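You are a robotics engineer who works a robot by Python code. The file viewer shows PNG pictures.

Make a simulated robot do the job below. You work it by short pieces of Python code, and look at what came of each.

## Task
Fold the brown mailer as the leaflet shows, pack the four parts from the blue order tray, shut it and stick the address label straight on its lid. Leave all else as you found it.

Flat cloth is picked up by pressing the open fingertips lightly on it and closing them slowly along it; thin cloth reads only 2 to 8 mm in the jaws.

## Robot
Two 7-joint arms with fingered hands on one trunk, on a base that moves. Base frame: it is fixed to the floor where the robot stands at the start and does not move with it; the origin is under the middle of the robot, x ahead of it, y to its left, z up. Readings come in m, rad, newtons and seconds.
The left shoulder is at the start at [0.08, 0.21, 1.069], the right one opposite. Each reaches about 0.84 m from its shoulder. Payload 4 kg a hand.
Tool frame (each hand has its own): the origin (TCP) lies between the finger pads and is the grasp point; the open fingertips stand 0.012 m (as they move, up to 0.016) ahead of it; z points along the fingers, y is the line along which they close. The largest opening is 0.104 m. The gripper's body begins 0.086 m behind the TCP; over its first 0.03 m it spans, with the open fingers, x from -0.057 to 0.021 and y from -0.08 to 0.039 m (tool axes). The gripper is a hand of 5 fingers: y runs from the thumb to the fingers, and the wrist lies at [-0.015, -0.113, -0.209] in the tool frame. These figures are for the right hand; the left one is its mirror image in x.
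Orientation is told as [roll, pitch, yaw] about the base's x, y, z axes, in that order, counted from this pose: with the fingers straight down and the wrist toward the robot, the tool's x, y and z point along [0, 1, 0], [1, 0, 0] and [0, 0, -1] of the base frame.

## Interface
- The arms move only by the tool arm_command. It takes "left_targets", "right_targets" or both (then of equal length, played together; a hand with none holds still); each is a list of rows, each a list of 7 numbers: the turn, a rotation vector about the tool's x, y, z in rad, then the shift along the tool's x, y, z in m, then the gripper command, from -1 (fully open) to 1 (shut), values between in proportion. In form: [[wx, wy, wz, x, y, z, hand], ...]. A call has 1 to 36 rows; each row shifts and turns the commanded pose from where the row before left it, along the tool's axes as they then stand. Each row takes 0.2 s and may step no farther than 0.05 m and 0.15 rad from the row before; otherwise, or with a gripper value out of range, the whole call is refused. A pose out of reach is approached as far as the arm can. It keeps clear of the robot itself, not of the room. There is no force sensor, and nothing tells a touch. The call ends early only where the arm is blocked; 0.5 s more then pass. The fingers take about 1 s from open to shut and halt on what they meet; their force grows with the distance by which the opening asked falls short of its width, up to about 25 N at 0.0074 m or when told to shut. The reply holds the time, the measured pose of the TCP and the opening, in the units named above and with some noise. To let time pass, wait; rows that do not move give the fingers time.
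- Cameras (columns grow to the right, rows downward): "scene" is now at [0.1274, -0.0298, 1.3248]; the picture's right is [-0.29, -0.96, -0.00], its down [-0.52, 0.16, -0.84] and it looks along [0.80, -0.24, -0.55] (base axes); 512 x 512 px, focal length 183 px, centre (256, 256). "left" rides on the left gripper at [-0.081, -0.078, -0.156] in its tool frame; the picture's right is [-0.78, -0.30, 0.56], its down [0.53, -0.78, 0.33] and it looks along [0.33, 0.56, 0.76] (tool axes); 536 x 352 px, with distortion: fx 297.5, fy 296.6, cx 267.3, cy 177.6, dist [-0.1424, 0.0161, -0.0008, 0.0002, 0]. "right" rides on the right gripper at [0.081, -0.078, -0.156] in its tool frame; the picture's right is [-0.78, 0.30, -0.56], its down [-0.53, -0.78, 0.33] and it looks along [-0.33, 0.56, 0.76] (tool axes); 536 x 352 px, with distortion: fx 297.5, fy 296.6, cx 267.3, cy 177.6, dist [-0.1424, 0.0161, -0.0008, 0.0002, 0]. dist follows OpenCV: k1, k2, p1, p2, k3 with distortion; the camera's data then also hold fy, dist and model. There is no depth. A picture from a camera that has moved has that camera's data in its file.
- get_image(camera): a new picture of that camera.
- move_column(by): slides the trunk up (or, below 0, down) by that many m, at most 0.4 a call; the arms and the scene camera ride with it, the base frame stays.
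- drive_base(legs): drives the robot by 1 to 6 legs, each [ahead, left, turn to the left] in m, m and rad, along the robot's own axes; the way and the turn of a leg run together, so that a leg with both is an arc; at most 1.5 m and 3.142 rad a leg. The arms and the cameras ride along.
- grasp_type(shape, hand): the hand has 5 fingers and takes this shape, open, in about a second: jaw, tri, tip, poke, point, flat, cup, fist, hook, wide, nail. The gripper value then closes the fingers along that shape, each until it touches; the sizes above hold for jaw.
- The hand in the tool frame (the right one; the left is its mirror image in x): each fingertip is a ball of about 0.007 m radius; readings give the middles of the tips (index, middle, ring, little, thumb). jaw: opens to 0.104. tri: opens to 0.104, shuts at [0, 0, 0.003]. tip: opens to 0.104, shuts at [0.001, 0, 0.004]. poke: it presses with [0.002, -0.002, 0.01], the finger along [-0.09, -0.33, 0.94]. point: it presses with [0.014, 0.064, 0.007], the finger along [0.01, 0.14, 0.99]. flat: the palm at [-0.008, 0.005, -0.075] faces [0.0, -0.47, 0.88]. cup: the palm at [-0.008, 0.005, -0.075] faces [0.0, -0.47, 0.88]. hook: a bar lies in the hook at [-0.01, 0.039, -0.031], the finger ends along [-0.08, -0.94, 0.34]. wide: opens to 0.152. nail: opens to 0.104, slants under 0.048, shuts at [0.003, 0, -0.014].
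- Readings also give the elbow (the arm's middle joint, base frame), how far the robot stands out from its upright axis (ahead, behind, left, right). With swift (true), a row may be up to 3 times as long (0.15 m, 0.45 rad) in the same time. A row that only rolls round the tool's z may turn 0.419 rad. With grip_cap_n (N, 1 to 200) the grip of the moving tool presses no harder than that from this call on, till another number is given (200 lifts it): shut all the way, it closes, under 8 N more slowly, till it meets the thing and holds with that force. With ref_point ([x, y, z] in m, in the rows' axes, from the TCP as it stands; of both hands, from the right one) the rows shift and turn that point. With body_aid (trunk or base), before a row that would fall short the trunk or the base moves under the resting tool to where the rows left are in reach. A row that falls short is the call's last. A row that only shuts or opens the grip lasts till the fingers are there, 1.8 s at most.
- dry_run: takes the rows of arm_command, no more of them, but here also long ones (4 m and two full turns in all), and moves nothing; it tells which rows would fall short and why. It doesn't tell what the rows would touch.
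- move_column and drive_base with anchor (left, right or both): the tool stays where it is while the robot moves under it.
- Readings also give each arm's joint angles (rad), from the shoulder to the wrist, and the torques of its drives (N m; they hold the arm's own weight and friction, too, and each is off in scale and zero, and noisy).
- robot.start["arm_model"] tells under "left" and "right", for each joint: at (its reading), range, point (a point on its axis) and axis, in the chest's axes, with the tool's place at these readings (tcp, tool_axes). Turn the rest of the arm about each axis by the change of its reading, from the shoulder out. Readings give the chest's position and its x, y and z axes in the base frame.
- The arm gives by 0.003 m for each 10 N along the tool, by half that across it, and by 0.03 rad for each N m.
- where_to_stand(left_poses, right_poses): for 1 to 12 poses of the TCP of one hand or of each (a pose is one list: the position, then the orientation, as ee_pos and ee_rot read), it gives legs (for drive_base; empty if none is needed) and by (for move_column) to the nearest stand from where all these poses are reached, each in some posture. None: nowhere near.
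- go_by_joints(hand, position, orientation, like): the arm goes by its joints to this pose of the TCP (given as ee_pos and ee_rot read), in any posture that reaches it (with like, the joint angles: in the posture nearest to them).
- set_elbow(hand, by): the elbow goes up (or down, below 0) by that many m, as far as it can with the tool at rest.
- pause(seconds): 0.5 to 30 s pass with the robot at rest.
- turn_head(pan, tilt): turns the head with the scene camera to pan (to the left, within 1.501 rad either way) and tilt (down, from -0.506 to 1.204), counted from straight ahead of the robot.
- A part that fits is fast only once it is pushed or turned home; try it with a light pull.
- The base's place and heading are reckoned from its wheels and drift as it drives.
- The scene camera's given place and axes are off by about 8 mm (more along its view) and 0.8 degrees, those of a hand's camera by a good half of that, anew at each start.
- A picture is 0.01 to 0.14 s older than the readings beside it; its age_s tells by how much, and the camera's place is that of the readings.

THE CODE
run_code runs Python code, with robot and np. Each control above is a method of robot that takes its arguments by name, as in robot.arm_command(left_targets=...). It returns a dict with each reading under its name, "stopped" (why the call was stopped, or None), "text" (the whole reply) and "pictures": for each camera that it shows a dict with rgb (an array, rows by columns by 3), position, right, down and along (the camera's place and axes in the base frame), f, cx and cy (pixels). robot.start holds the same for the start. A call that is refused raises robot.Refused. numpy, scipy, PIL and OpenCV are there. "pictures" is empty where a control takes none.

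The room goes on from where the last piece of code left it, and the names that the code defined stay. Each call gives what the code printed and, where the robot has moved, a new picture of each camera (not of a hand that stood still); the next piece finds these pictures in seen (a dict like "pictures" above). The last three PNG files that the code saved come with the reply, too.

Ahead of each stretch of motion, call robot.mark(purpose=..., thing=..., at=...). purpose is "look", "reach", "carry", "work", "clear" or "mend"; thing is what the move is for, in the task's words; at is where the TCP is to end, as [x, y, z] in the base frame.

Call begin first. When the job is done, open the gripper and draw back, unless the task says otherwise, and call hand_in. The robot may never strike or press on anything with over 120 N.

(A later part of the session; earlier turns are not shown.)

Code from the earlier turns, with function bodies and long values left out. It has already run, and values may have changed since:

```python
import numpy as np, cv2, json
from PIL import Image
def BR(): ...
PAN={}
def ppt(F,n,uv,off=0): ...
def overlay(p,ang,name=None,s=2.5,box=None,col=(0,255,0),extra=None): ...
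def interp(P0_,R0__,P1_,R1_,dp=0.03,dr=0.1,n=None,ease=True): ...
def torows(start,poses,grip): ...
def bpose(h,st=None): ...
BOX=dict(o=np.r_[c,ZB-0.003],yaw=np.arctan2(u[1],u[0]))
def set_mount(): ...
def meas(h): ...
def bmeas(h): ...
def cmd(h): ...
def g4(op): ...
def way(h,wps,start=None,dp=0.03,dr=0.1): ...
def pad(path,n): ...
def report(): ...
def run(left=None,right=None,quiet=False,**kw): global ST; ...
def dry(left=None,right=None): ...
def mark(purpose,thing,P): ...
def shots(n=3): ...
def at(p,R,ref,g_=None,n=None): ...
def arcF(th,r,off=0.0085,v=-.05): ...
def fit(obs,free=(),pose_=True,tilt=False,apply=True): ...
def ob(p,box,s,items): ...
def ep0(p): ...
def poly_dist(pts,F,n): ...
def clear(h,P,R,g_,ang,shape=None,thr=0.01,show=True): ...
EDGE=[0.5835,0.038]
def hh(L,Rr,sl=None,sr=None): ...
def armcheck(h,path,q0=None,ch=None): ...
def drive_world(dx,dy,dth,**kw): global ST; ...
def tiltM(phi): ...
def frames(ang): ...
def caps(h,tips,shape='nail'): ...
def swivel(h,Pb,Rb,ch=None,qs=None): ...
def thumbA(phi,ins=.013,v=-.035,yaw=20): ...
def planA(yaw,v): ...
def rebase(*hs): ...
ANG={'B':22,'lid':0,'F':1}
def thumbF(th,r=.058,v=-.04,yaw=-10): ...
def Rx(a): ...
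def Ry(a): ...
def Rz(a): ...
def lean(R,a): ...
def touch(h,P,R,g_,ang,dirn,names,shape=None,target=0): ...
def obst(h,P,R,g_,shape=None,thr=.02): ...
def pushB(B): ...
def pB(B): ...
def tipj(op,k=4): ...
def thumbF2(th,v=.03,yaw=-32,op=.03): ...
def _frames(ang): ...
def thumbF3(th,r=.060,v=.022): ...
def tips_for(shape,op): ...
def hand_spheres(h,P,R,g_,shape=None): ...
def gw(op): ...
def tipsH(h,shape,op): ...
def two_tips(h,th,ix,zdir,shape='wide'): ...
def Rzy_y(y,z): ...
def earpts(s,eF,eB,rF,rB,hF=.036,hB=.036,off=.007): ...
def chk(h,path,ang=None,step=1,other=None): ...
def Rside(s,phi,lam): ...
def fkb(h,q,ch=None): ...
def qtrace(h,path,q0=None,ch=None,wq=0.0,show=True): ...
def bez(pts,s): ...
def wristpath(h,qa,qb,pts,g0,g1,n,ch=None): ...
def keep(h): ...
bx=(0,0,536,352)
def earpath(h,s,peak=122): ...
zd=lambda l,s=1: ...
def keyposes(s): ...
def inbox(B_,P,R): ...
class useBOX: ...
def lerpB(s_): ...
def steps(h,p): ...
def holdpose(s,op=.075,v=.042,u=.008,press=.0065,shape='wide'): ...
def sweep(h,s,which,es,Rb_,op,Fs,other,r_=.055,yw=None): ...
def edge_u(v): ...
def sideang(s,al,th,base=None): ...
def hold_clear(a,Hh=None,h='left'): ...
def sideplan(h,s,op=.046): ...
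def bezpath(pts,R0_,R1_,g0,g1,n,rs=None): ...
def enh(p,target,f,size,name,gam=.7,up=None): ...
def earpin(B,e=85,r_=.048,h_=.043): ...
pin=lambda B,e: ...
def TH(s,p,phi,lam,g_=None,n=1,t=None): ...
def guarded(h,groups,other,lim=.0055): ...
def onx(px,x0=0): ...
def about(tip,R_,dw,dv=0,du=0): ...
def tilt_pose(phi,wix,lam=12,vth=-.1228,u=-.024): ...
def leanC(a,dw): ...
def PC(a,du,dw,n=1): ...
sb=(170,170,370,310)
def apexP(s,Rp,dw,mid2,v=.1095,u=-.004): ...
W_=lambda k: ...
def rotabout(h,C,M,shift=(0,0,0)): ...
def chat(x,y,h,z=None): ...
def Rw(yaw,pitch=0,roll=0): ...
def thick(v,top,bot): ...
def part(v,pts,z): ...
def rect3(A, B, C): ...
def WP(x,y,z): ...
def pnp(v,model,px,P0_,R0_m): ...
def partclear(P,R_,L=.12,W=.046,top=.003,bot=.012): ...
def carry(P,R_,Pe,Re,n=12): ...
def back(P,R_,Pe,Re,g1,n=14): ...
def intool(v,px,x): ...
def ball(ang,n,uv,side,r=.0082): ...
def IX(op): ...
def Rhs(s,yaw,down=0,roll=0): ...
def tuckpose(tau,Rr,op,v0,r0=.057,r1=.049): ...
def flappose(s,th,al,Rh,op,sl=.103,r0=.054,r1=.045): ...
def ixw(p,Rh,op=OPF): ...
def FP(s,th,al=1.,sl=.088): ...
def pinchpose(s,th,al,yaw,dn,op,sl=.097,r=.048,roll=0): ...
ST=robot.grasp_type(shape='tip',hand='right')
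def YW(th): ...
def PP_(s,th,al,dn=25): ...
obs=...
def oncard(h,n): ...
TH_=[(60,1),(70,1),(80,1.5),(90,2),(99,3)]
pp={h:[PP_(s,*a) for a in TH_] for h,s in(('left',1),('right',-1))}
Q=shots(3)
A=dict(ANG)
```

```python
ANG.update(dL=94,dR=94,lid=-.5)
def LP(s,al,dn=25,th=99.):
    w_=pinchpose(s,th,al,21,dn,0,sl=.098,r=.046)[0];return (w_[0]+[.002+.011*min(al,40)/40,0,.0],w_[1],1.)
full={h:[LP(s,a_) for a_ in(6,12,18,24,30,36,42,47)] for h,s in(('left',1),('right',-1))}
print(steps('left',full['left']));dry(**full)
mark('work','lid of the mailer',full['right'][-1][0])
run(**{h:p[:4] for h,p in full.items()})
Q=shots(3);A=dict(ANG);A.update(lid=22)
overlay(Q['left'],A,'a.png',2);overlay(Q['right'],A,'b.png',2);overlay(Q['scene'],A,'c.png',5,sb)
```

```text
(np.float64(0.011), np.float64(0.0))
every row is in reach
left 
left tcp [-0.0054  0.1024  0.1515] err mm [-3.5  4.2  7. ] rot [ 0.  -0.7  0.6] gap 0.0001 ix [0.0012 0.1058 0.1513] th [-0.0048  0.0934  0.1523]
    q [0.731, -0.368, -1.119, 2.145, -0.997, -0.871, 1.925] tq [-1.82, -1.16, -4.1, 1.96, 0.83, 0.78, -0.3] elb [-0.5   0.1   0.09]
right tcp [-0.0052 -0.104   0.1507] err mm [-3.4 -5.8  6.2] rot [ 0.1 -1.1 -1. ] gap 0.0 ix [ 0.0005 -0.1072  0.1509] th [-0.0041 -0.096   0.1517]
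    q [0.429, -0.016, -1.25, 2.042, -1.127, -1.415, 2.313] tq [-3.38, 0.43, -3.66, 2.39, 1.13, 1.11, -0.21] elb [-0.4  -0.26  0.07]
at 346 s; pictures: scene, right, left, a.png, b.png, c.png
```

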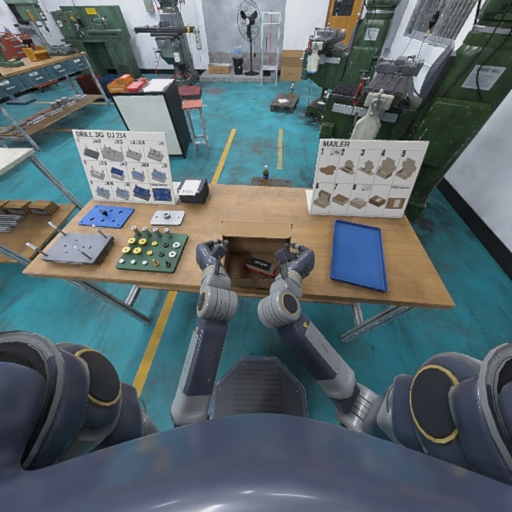

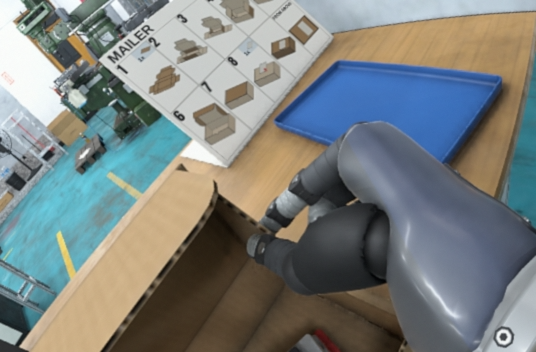

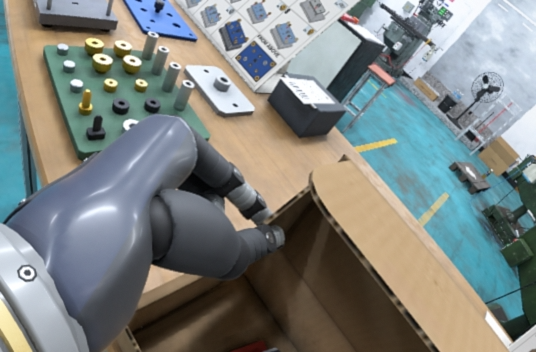

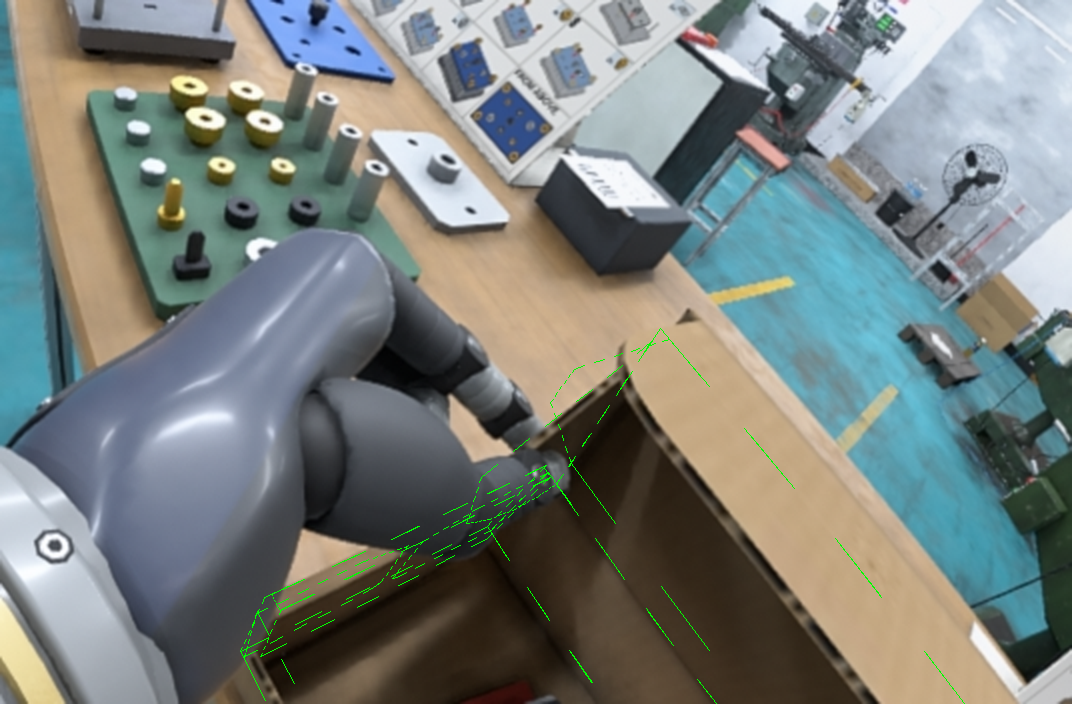

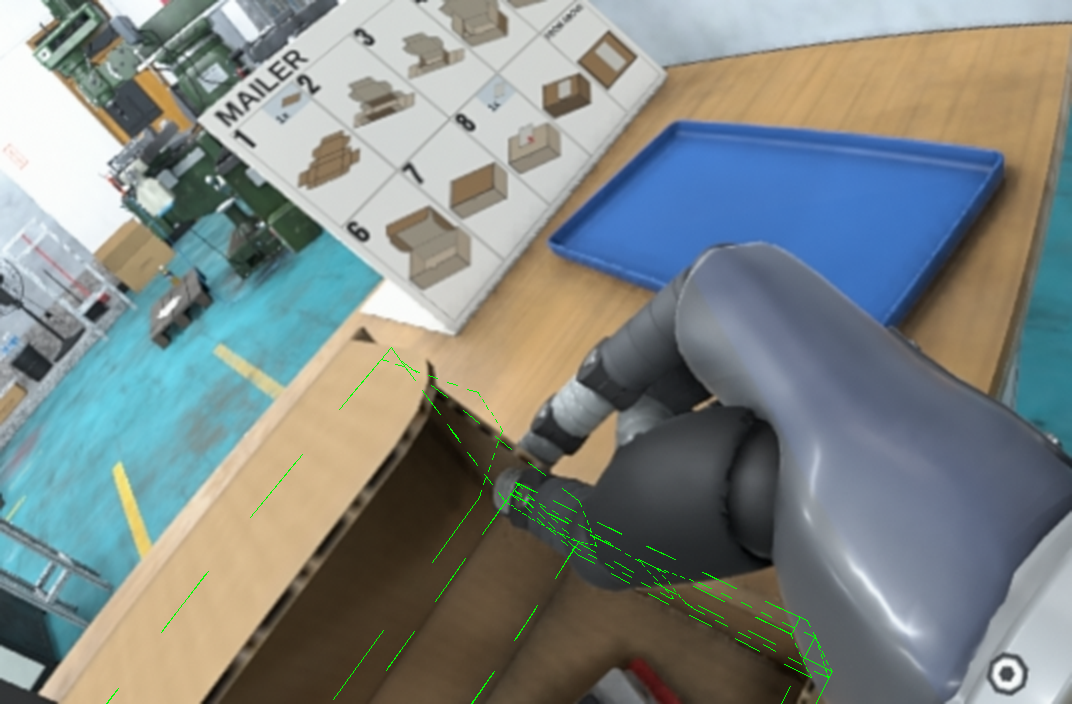

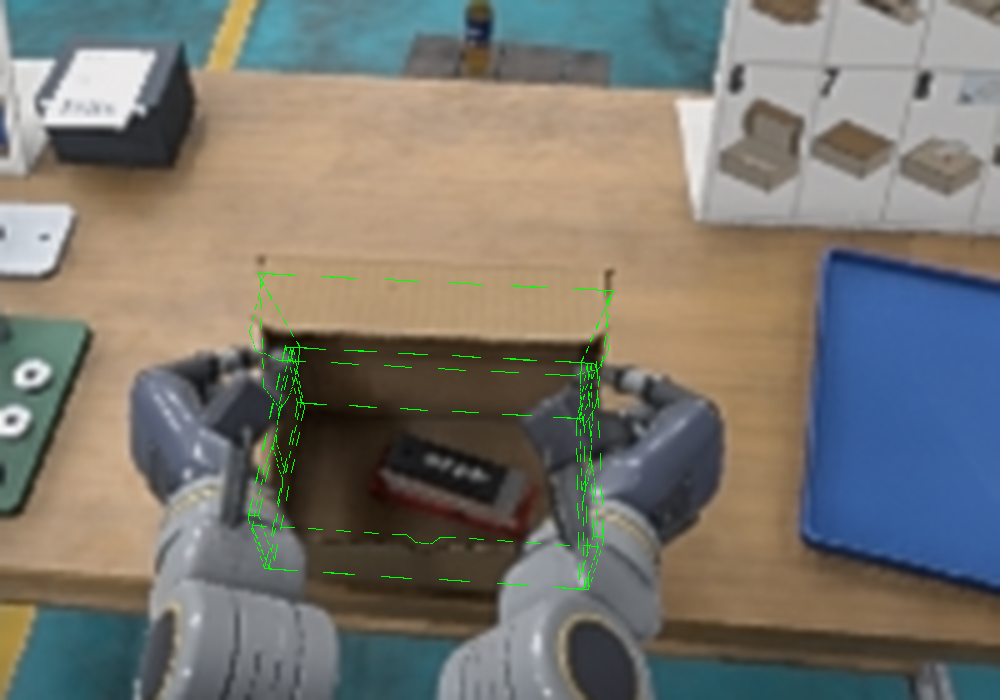

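```python
ANG.update(lid=17,tuck=63)
obs=ob(Q['left'],bx,2,[((536,443),'dL',(.263,.167),0),((690,312),'lid',(.2906,.1044),0),((494,552),'IL',(.0685,.263),-.0013),((730,535),'tuck',((.355,.05),(.355,-.05)),0),((850,675),'tuck',((.355,.05),(.355,-.05)),0),((250,662),'F',(-.146,.112),0)])
obs+=ob(Q['right'],bx,2,[((523,456),'dR',(.263,-.167),0),((360,331),'lid',(.2906,-.1044),0),((320,550),'tuck',((.355,.05),(.355,-.05)),0),((225,680),'tuck',((.355,.05),(.355,-.05)),0),((818,680),'F',(-.146,-.112),0)])
obs+=ob(Q['scene'],sb,5,[((260,259),'lid',(.2906,.1044),0),((610,273),'lid',(.2906,-.1044),0),((430,546),'F',((-.146,.05),(-.146,-.05)),0)])
fit(obs,('B','lid','tuck','dL','dR'),apply=True);print(BOX)
print(oncard('left','dL'),oncard('right','dR'));report()
vL=enh(Q['left'],(.05,.105,.08),1200,(900,700),'a.png',.5);vR=enh(Q['right'],(.05,-.105,.08),1200,(900,700),'b.png',.5)
overlay(vL,ANG,'a.png',1);overlay(vR,ANG,'b.png',1)
```

```text
shift mm (box) [-7.1 -0.6 -0. ] dyaw 0.25 tilt [-0. -0.] {'B': np.float64(72.6), 'lid': np.float64(36.3), 'tuck': np.float64(68.1), 'dL': np.float64(92.1), 'dR': np.float64(91.0)} res [ -1.6   1.2   4.7   2.5  -7.4  -3.2   2.3  -1.7  -6.1 -19.2   3.    2.1
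  -4.    0.7  -0.9   0.3   8.7 -19.2   1.1  -2.9   0.4  -2.6  -0. ]
{'o': array([ 0.65541198, -0.27303588,  0.84990399]), 'yaw': np.float64(-0.02171537129123797)}
[array([ 0.106 ,  0.0555, -0.0041]), array([0.109 , 0.0613, 0.0081])] [array([ 0.1062, -0.0571, -0.0032]), array([ 0.1084, -0.0614,  0.008 ])]
left tcp [0.0022 0.103  0.1515] err mm [-3.5  4.2  7. ] rot [ 0.  -0.7  0.6] gap 0.0001 ix [0.0087 0.1064 0.1513] th [0.0027 0.0941 0.1523]
    q [0.731, -0.368, -1.119, 2.145, -0.997, -0.871, 1.925] tq [-1.82, -1.16, -4.1, 1.96, 0.83, 0.78, -0.3] elb [-0.49  0.11  0.09]
right tcp [ 0.0014 -0.1034  0.1507] err mm [-3.4 -5.8  6.2] rot [ 0.1 -1.1 -1. ] gap 0.0 ix [ 0.0072 -0.1066  0.1509] th [ 0.0026 -0.0954  0.1517]
    q [0.429, -0.016, -1.25, 2.042, -1.127, -1.415, 2.313] tq [-3.38, 0.43, -3.66, 2.39, 1.13, 1.11, -0.21] elb [-0.39 -0.26  0.07]
at 346 s; pictures: a.png, b.png
```

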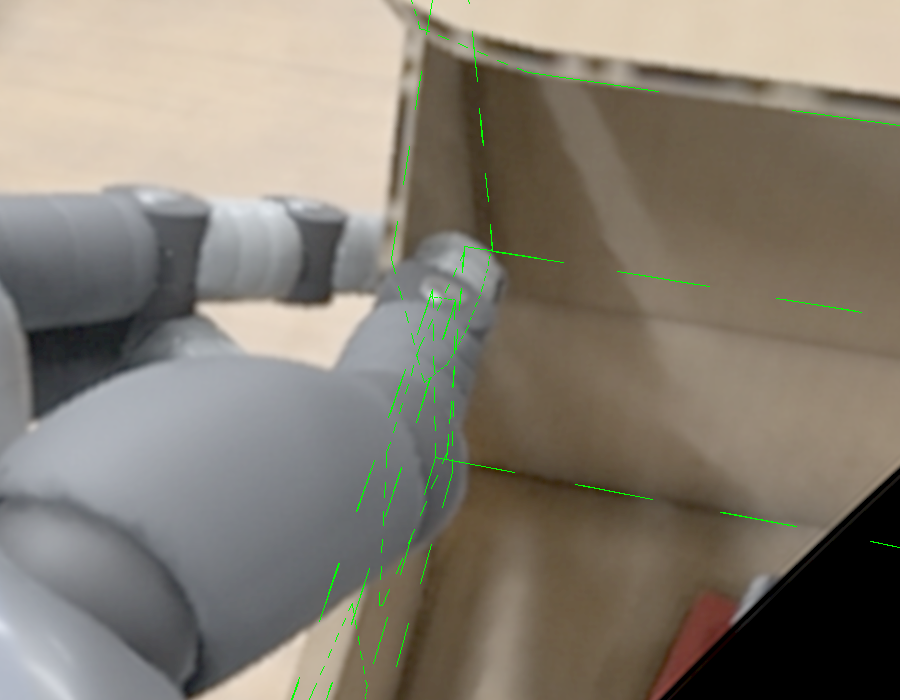

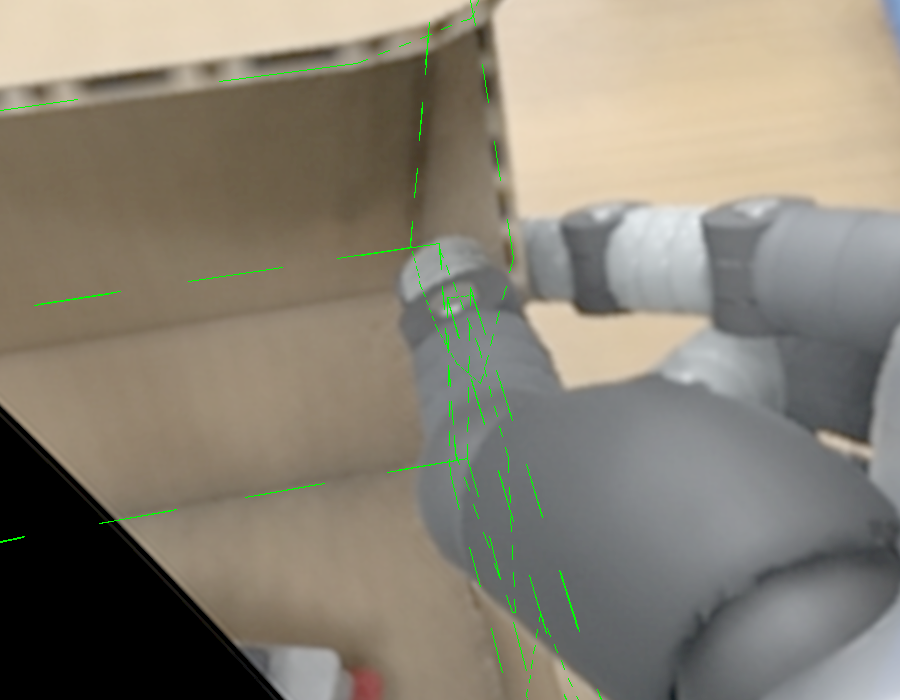

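```python
BOX['o']=BOX['o']+[.007,0,0];ANG.update(B=90,lid=17,tuck=63)
HL=((.1453,.05),(.1453,-.05));BL=((.0746,.05),(.0746,-.05))
o2=[o for i,o in enumerate(obs) if i not in(2,5,10)]+[(vL,np.array(p_,float),'B',HL,.0013) for p_ in((520,299),(890,355))]+[(vR,np.array(p_,float),'B',HL,.0013) for p_ in((385,291),(10,350))]+[(vL,np.array([600.,489]),'base',((.0733,.05),(.0733,-.05)),.0013),(vR,np.array([300.,489]),'base',((.0733,.05),(.0733,-.05)),.0013)]
fit(o2,('B','lid','tuck','dL','dR'),apply=True);print(BOX)
print(oncard('left','dL'),oncard('right','dR'))
overlay(Q['left'],ANG,'a.png',2);overlay(Q['right'],ANG,'b.png',2)
```

```text
shift mm (box) [-7.   0.1 -0. ] dyaw 0.29 tilt [-0.  0.] {'B': np.float64(85.7), 'lid': np.float64(19.7), 'tuck': np.float64(72.1), 'dL': np.float64(95.1), 'dR': np.float64(93.3)} res [-3.1  2.6  4.3 -2.3  1.8 -1.8  3.7  2.8 -5.7 -3.2 -0.5  0.5  0.2 -2.5
  0.7 -2.4 -0.   2.8 -2.8  0.9 -0.3 -1.6  1.4]
{'o': array([ 0.65538119, -0.27275945,  0.84990399]), 'yaw': np.float64(-0.016597984450849153)}
[array([ 0.0952,  0.0468, -0.0059]), array([0.0978, 0.0534, 0.0059])] [array([ 0.0955, -0.0495, -0.0054]), array([ 0.0975, -0.0543,  0.0056])]
at 346 s; pictures: a.png, b.png
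```

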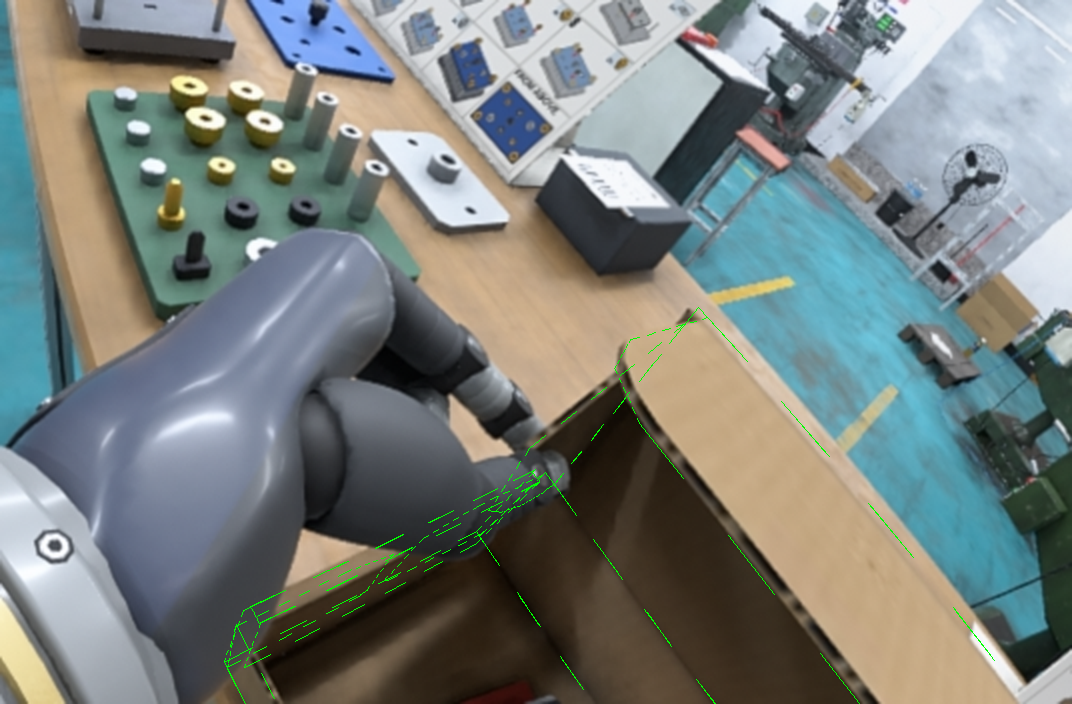

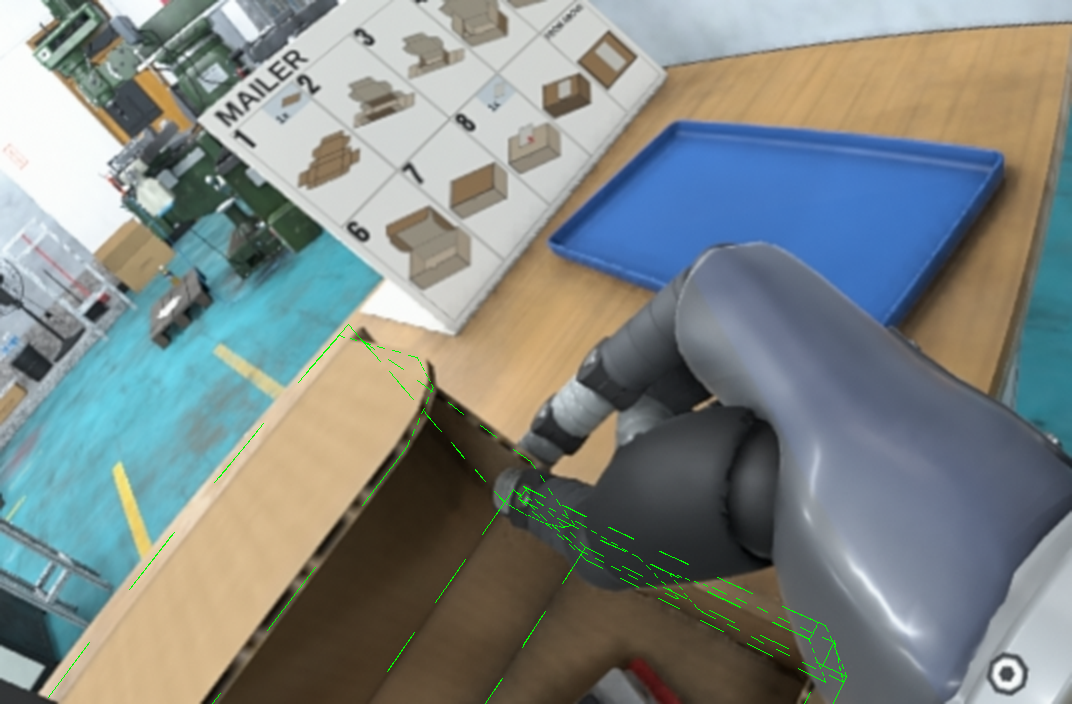

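```python
BOX['o']=np.array([.6625,-.2726,BOX['o'][2]]);BOX['yaw']=-.024;ANG.update(B=88,lid=20,tuck=65,dL=94,dR=94)
Hh=np.array([.077,0,.072]);M0={h:bmeas(h)[0] for h in('left','right')};C0={h:cmd(h) for h in M0}
def LR(h,da):
    d=M0[h]-Hh;p_=Hh+Ry(-da)@d;p_[1]=C0[h][0][1];return (p_,C0[h][1],1.)
print(np.round(LR('left',10)[0],4),np.round(C0['left'][0],4))
run(**{h:[LR(h,a_) for a_ in(4,9,14)] for h in M0})
Q=shots(3);A=dict(ANG);A.update(lid=33)
overlay(Q['left'],A,'a.png',2);overlay(Q['right'],A,'b.png',2);overlay(Q['scene'],A,'c.png',5,sb)
```

```text
[-0.0177  0.0982  0.136 ] [-0.0016  0.0982  0.1445]
left tcp [-0.024   0.1035  0.1342] err mm [-2.   5.3  4.9] rot [ 0.1 -0.8  0.6] gap 0.0001 ix [-0.0174  0.1069  0.134 ] th [-0.0227  0.096   0.1356]
    q [0.604, -0.49, -0.958, 2.154, -1.086, -0.749, 1.991] tq [-2.72, -2.75, -3.87, 1.99, 0.6, 0.64, -0.37] elb [-0.53  0.09  0.11]
right tcp [-0.0249 -0.1024  0.1337] err mm [-2.9 -4.2  5.3] rot [ 0.1 -1.  -1. ] gap 0.0 ix [-0.0198 -0.1064  0.1342] th [-0.0248 -0.0945  0.1335]
    q [0.387, -0.225, -1.141, 2.044, -1.274, -1.25, 2.334] tq [-2.56, -1.11, -3.24, 2.57, 0.58, 1.49, -0.22] elb [-0.46 -0.24  0.08]
at 347 s; pictures: scene, right, left, a.png, b.png, c.png
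```

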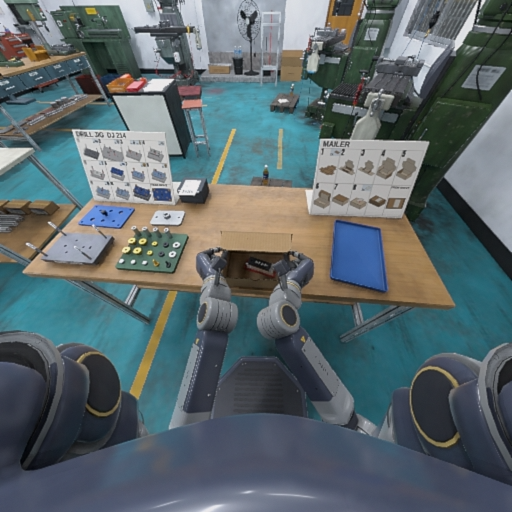

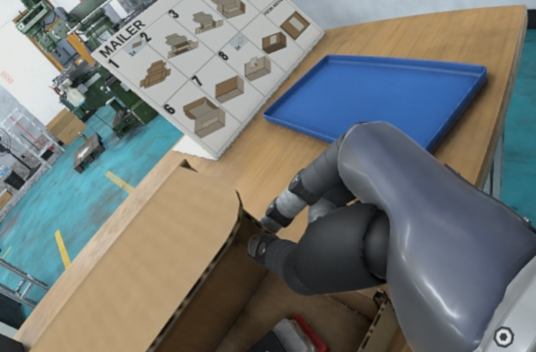

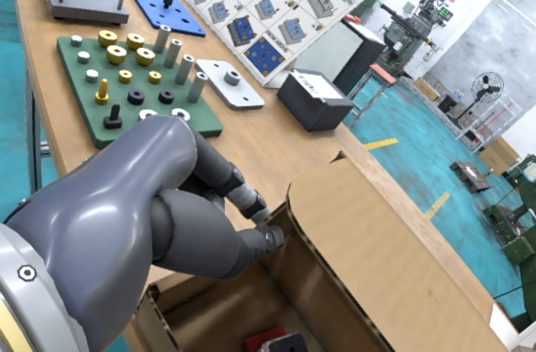

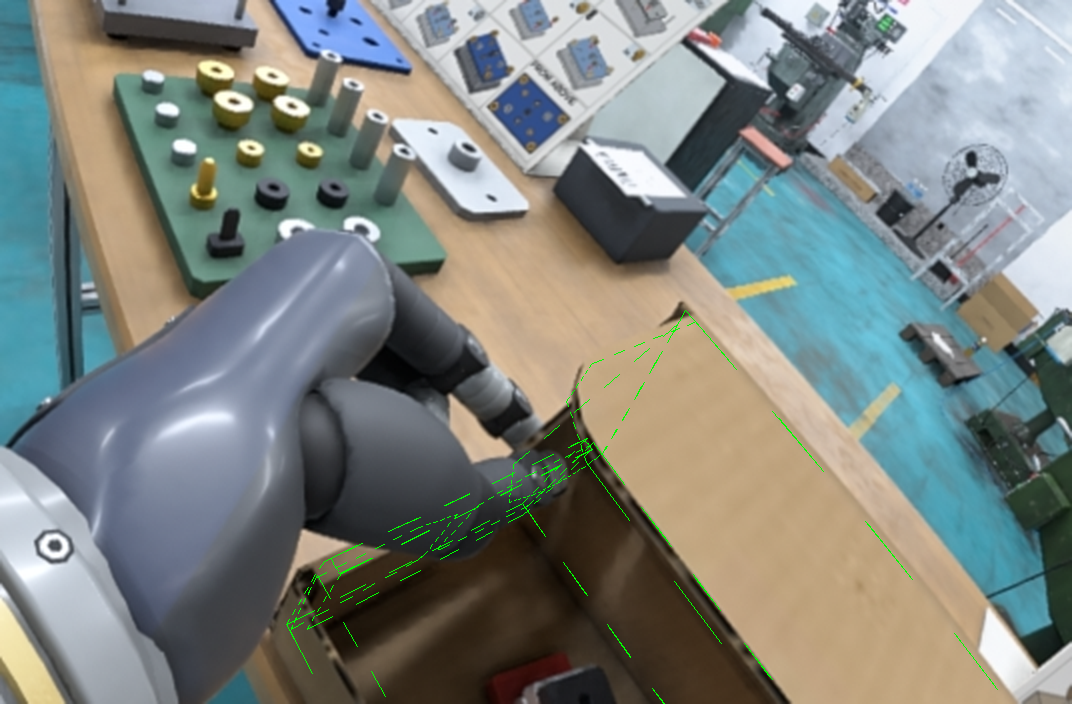

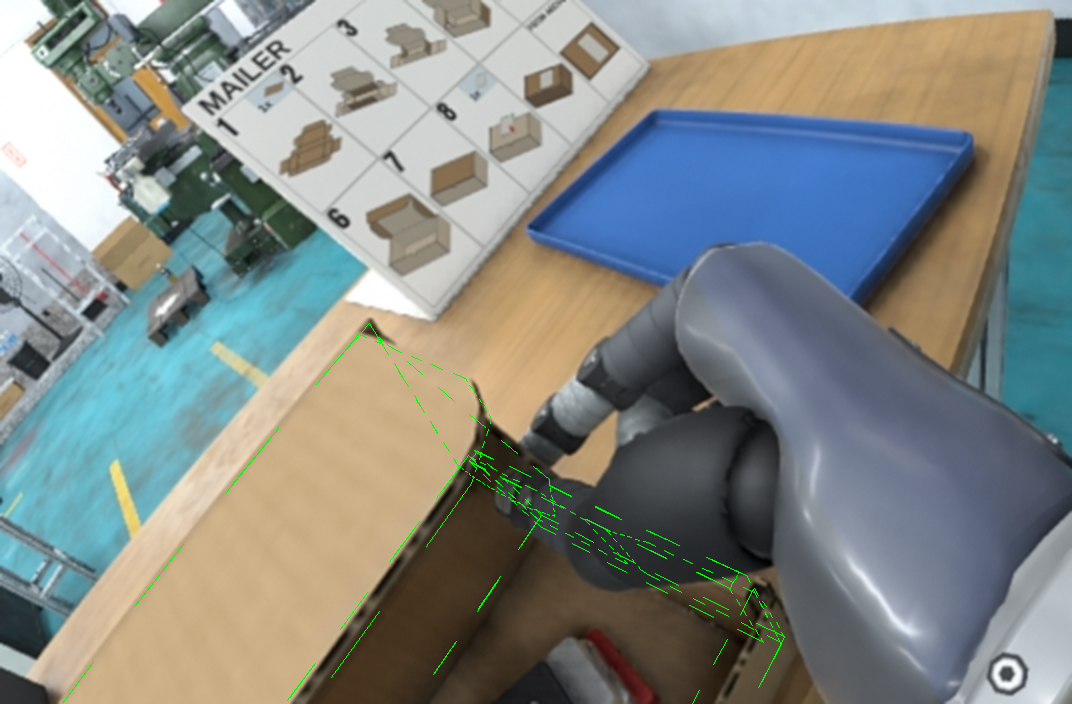

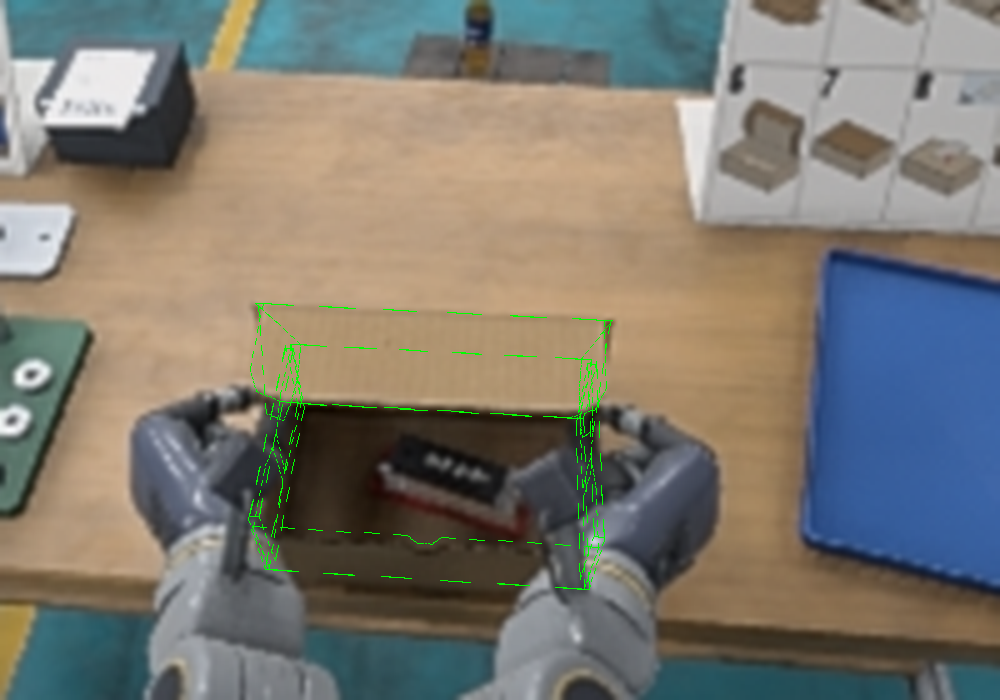

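```python
import inspect
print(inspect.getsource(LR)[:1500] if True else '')
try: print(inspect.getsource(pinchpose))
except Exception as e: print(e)
ANG['lid']=33
Q=shots(4)
overlay(Q['scene'],ANG,'s.png',s=4,box=(150,170,370,390))
overlay(Q['left'],ANG,'l.png',s=2)
overlay(Q['right'],ANG,'r.png',s=2)
report()
```

```text
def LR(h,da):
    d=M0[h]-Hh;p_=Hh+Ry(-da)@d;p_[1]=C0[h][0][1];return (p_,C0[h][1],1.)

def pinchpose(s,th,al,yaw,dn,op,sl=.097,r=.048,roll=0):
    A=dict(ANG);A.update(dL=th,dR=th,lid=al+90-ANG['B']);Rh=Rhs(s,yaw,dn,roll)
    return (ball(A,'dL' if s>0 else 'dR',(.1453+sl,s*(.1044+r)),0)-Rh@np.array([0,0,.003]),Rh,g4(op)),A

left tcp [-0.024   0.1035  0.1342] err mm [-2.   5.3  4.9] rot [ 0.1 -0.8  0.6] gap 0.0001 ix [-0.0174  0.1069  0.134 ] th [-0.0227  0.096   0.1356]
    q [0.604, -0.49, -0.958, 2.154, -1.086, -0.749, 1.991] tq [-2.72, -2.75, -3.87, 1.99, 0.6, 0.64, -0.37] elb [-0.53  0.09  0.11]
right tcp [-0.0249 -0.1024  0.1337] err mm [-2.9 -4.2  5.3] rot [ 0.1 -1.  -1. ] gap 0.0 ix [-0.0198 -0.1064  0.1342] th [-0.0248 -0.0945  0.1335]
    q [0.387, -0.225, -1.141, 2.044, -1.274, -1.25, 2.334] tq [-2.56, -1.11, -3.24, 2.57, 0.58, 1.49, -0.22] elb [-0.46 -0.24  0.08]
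at 347 s; pictures: s.png, l.png, r.png
```

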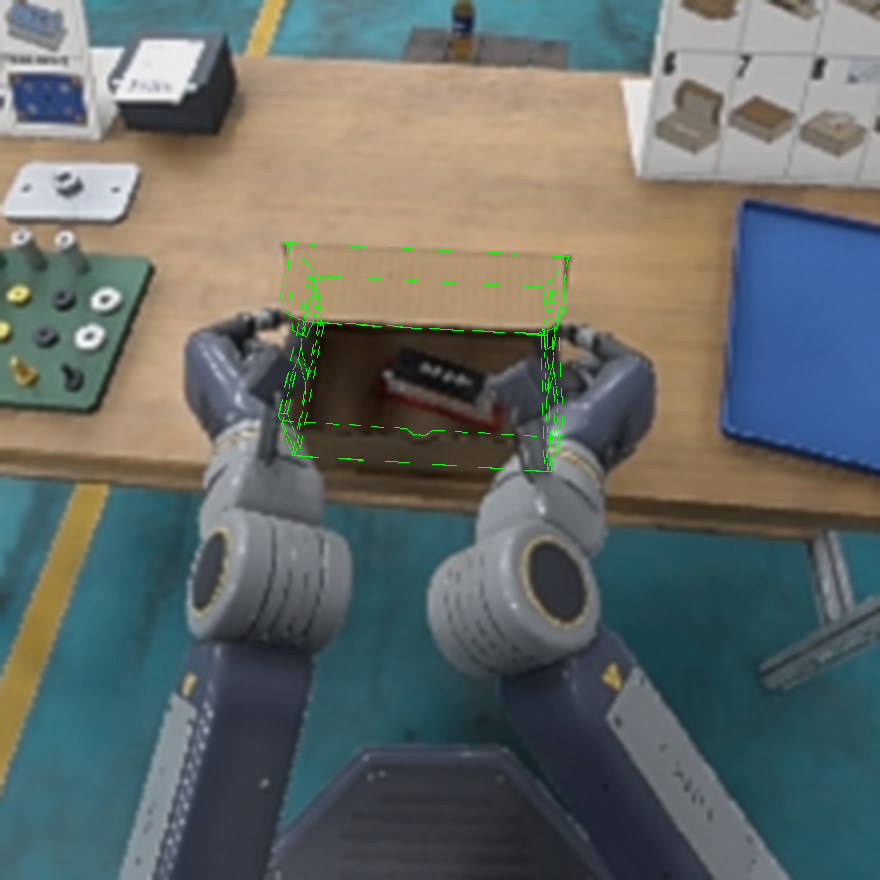

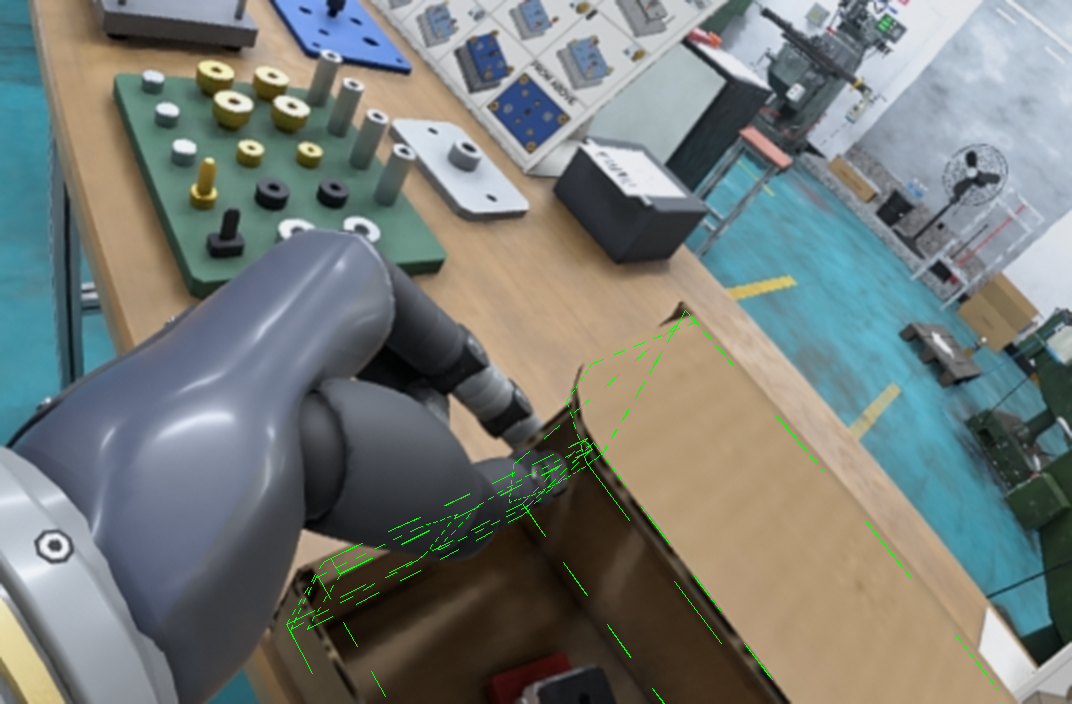

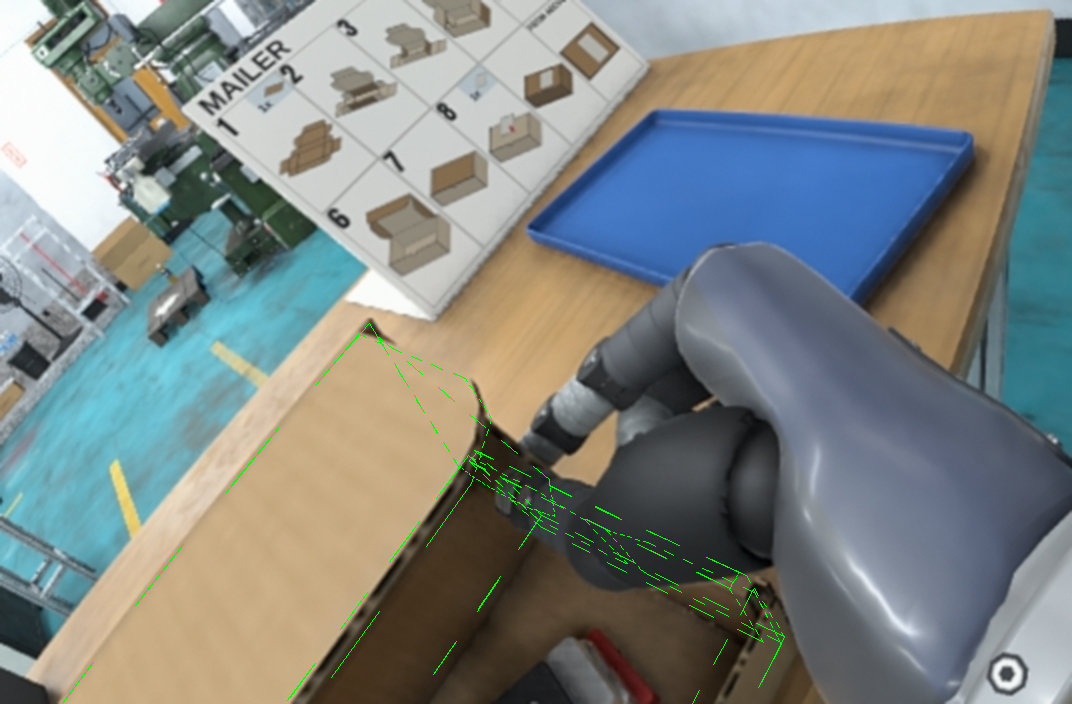

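```python
for n in ['dL','tuck','lid','F','B','IL']: print(n,PAN[n])
print(M0,Hh,[C0[h][0] for h in C0])
for da in (14,18,22,26,30,34,38):
    A=dict(ANG);A['lid']=19+da
    F_=frames(A)
    print(da,np.round(LR('left',da)[0],4),'tuck tip',np.round(ppt(F_,'tuck',(.357,0),0),4),'lid edge',np.round(ppt(F_,'lid',(.2906,0),0),4),clear('left',*LR('left',da),A),clear('right',*LR('right',da),A))
```

```text
dL ('lid', (0, 0.1044), (1, 0, 0), [(0.1475, 0.1044), (0.151, 0.118), (0.165, 0.136), (0.185, 0.153), (0.21, 0.167), (0.263, 0.167), (0.283, 0.1044)])
tuck ('lid', (0.2906, 0), (0, -1, 0), [(0.2906, -0.1), (0.337, -0.1), (0.351, -0.094), (0.357, -0.08), (0.357, 0.08), (0.351, 0.094), (0.337, 0.1), (0.2906, 0.1)])
lid ('B', (0.1453, 0), (0, -1, 0), [(0.1453, -0.1044), (0.2906, -0.1044), (0.2906, 0.1044), (0.1453, 0.1044)])
F ('base', (-0.0746, 0), (0, 1, 0), [(-0.0746, -0.112), (-0.146, -0.112), (-0.146, -0.011), (-0.135, -0.005), (-0.135, 0.005), (-0.146, 0.011), (-0.146, 0.112), (-0.0746, 0.112)])
B ('base', (0.0746, 0), (0, -1, 0), [(0.0746, -0.112), (0.1453, -0.112), (0.1453, 0.112), (0.0746, 0.112)])
IL ('TL', (0, 0.1935), (1, 0, 0), [(-0.0715, 0.1935), (-0.0685, 0.263), (0.0685, 0.263), (0.0715, 0.1935)])
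{'left': array([-0.00513306,  0.10242405,  0.15148365]), 'right': array([-0.00543906, -0.10397761,  0.15068875])} [0.077 0.    0.072] [array([-0.00160928,  0.098186  ,  0.14450673]), array([-0.0020249 , -0.09817034,  0.14450673])]
14 [-0.0219  0.0982  0.1293] tuck tip [-0.0638  0.      0.1898] lid edge [0.0022 0.     0.1967] {'dL': (-6, [0, 7, 3])} {'dR': (-6, [0, 7, 3])}
18 [-0.0257  0.0982  0.1222] tuck tip [-0.0717  0.      0.1796] lid edge [-0.0063  0.      0.1912] {'dL': (-6, [0, 7, 3])} {'dR': (-5, [0, 7, 3])}
22 [-0.0289  0.0982  0.1149] tuck tip [-0.0788  0.      0.169 ] lid edge [-0.0144  0.      0.1851] {'dL': (-6, [0, 7, 3])} {'dR': (-5, [0, 7, 3])}
26 [-0.0317  0.0982  0.1074] tuck tip [-0.0852  0.      0.1579] lid edge [-0.022   0.      0.1784] {'dL': (-5, [0, 7, 3])} {'dR': (-5, [0, 7, 3])}
30 [-0.0339  0.0982  0.0998] tuck tip [-0.0908  0.      0.1464] lid edge [-0.0292  0.      0.1713] {'F': (7, [37, 3, -45]), 'tuck': (9, [0, -27, -62]), 'eFL': (9, [37, 3, -45]), 'SL': (8, [37, 3, -45]), 'TL': (10, [37, 3, -45]), 'dL': (-5, [0, 7, 3])} {'F': (7, [-37, 3, -45]), 'tuck': (10, [0, -27, -62]), 'eFR': (9, [-37, 3, -45]), 'SR': (7, [-37, 3, -45]), 'TR': (9, [-37, 3, -45]), 'dR': (-5, [0, 7, 3])}
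34 [-0.0355  0.0982  0.092 ] tuck tip [-0.0955  0.      0.1345] lid edge [-0.0359  0.      0.1636] {'F': (4, [37, 3, -45]), 'tuck': (4, [0, -27, -62]), 'eFL': (5, [37, 3, -45]), 'SL': (3, [25, 3, -38]), 'TL': (4, [25, 3, -38]), 'IL': (6, [25, 3, -38]), 'dL': (-5, [0, 7, 3])} {'F': (3, [-37, 3, -45]), 'tuck': (5, [0, -27, -62]), 'eFR': (4, [-37, 3, -45]), 'SR': (2, [-25, 3, -38]), 'TR': (3, [-25, 3, -38]), 'IR': (5, [-25, 3, -38]), 'dR': (-5, [0, 7, 3])}
38 [-0.0367  0.0982  0.0841] tuck tip [-0.0995  0.      0.1223] lid edge [-0.042   0.      0.1555] {'F': (-2, [25, 3, -38]), 'tuck': (0, [0, -27, -62]), 'eFL': (-1, [25, 3, -38]), 'SL': (-4, [25, 3, -38]), 'TL': (-2, [25, 3, -38]), 'IL': (2, [25, 3, -38]), 'dL': (-5, [0, 7, 3])} {'F': (-3, [-25, 3, -38]), 'tuck': (1, [0, -26, -69]), 'eFR': (-1, [-25, 3, -38]), 'SR': (-5, [-25, 3, -38]), 'TR': (-3, [-25, 3, -38]), 'IR': (1, [-25, 3, -38]), 'dR': (-5, [0, 7, 3])}
at 347 s; pictures: none, as the robot has not moved
```

```python
def gam(p,g_=.6):
    q=dict(p);q['rgb']=(255*(p['rgb']/255.)**g_).astype(np.uint8);return q
bl=(120,250,240,352);br=(320,250,440,352)
a=overlay(gam(Q['left']),None,None,s=6,box=bl);b=overlay(gam(Q['left']),ANG,None,s=6,box=bl)
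Image.fromarray(np.hstack([a,b])).save('l.png')
a=overlay(gam(Q['right']),None,None,s=6,box=br);b=overlay(gam(Q['right']),ANG,None,s=6,box=br)
Image.fromarray(np.hstack([a,b])).save('r.png')
overlay(gam(Q['scene'],.7),None,'s.png',s=10,box=(205,220,305,310))
```

```text
at 347 s; pictures: l.png, r.png, s.png
```

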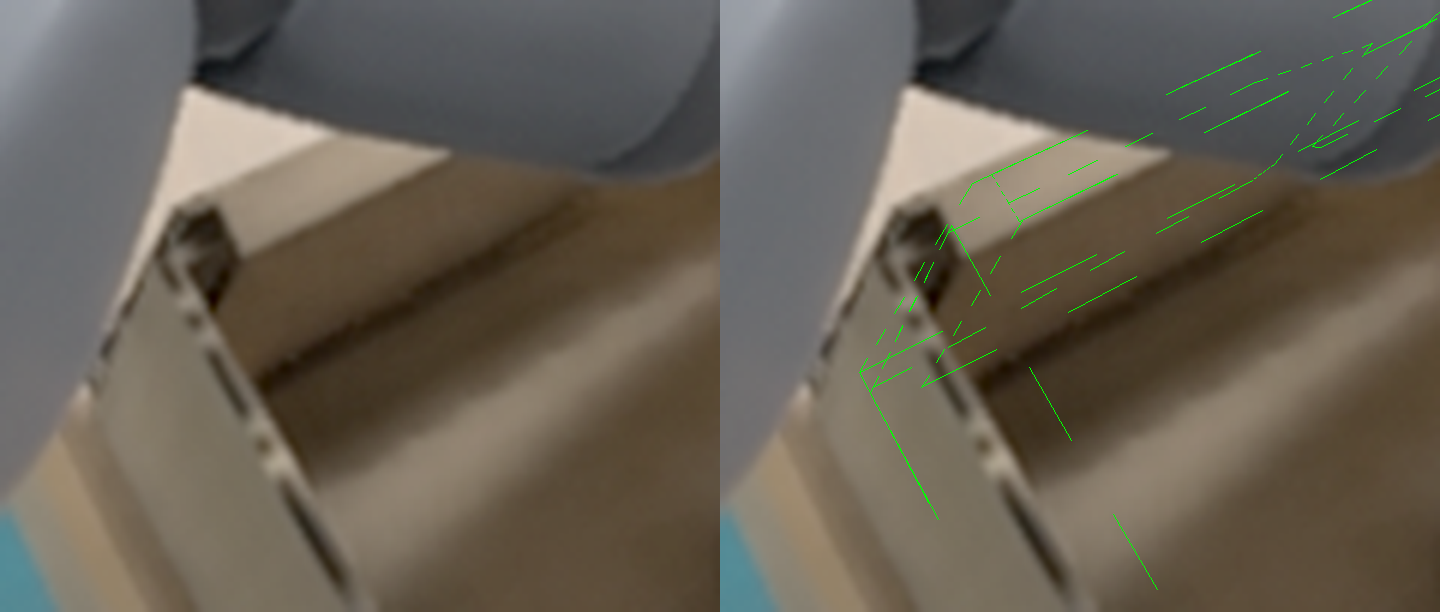

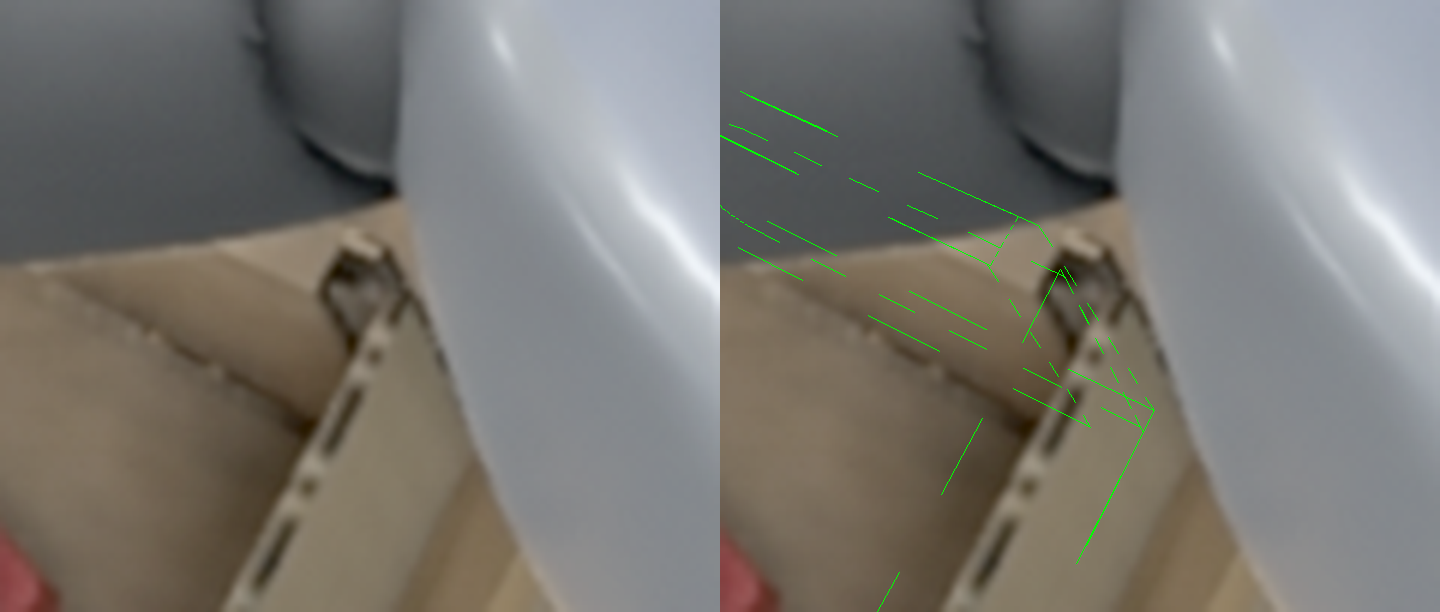

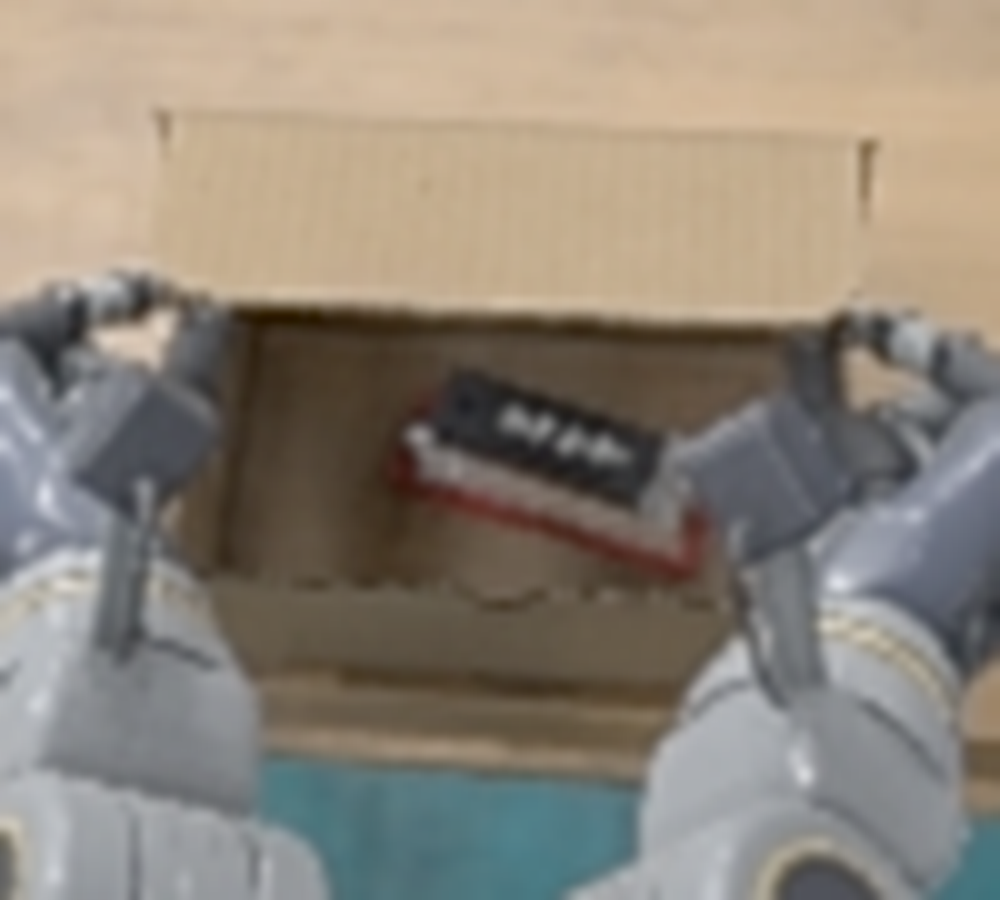

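```python
print(PAN['TL'],PAN['SL'])
obs=ob(Q['left'],bl,6,[((239,256),'TL',(-.0715,.1935),0),((212,205),'TL',(-.0715,.1862),0),((195,305),'F',((-.146,.11),(-.146,.02)),0),((340,575),'F',((-.146,.11),(-.146,.02)),0),((440,158),'TL',((-.07,.1935),(0,.1935)),0)])
obs+=ob(Q['right'],br,6,[((322,288),'TR',(-.0715,-.1935),0),((347,243),'TR',(-.0715,-.1862),0),((375,350),'F',((-.146,-.11),(-.146,-.02)),0),((250,595),'F',((-.146,-.11),(-.146,-.02)),0),((222,245),'TR',((-.07,-.1935),(0,-.1935)),0)])
fit(obs,free=('F',),apply=False)
fit(obs,free=('F',),tilt=True,apply=False)
print(BOX['o'][0]-.0746-(EDGE[0]+EDGE[1]*BOX['o'][1]))
```

```text
('SL', (0, 0.187), (1, 0, 0), [(-0.072, 0.187), (-0.072, 0.1935), (0.072, 0.1935), (0.072, 0.187)]) ('base', (0, 0.1154), (1, 0, 0), [(-0.0746, 0.1154), (-0.0746, 0.187), (0.0746, 0.187), (0.0746, 0.1154)])
shift mm (box) [-7.6  0.3 -0. ] dyaw 0.34 tilt [-0. -0.] {'F': np.float64(86.4)} res [ 0.1 -0.8 -0.5 -1.4 -0.7  0.   0.6  0.2  0.   1.1 -1.8 -0.2 -0.4 -0.5]
shift mm (box) [-3.3  0.   0.2] dyaw 0.28 tilt [-0.2 -2.6] {'F': np.float64(86.4)} res [ 0.5  0.1 -0.  -0.3 -0.7  0.  -0.  -0.2  0.9  0.7 -0.8 -0.2 -0.4  0.2]
0.01475879999999996
at 347 s; pictures: none, as the robot has not moved
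```

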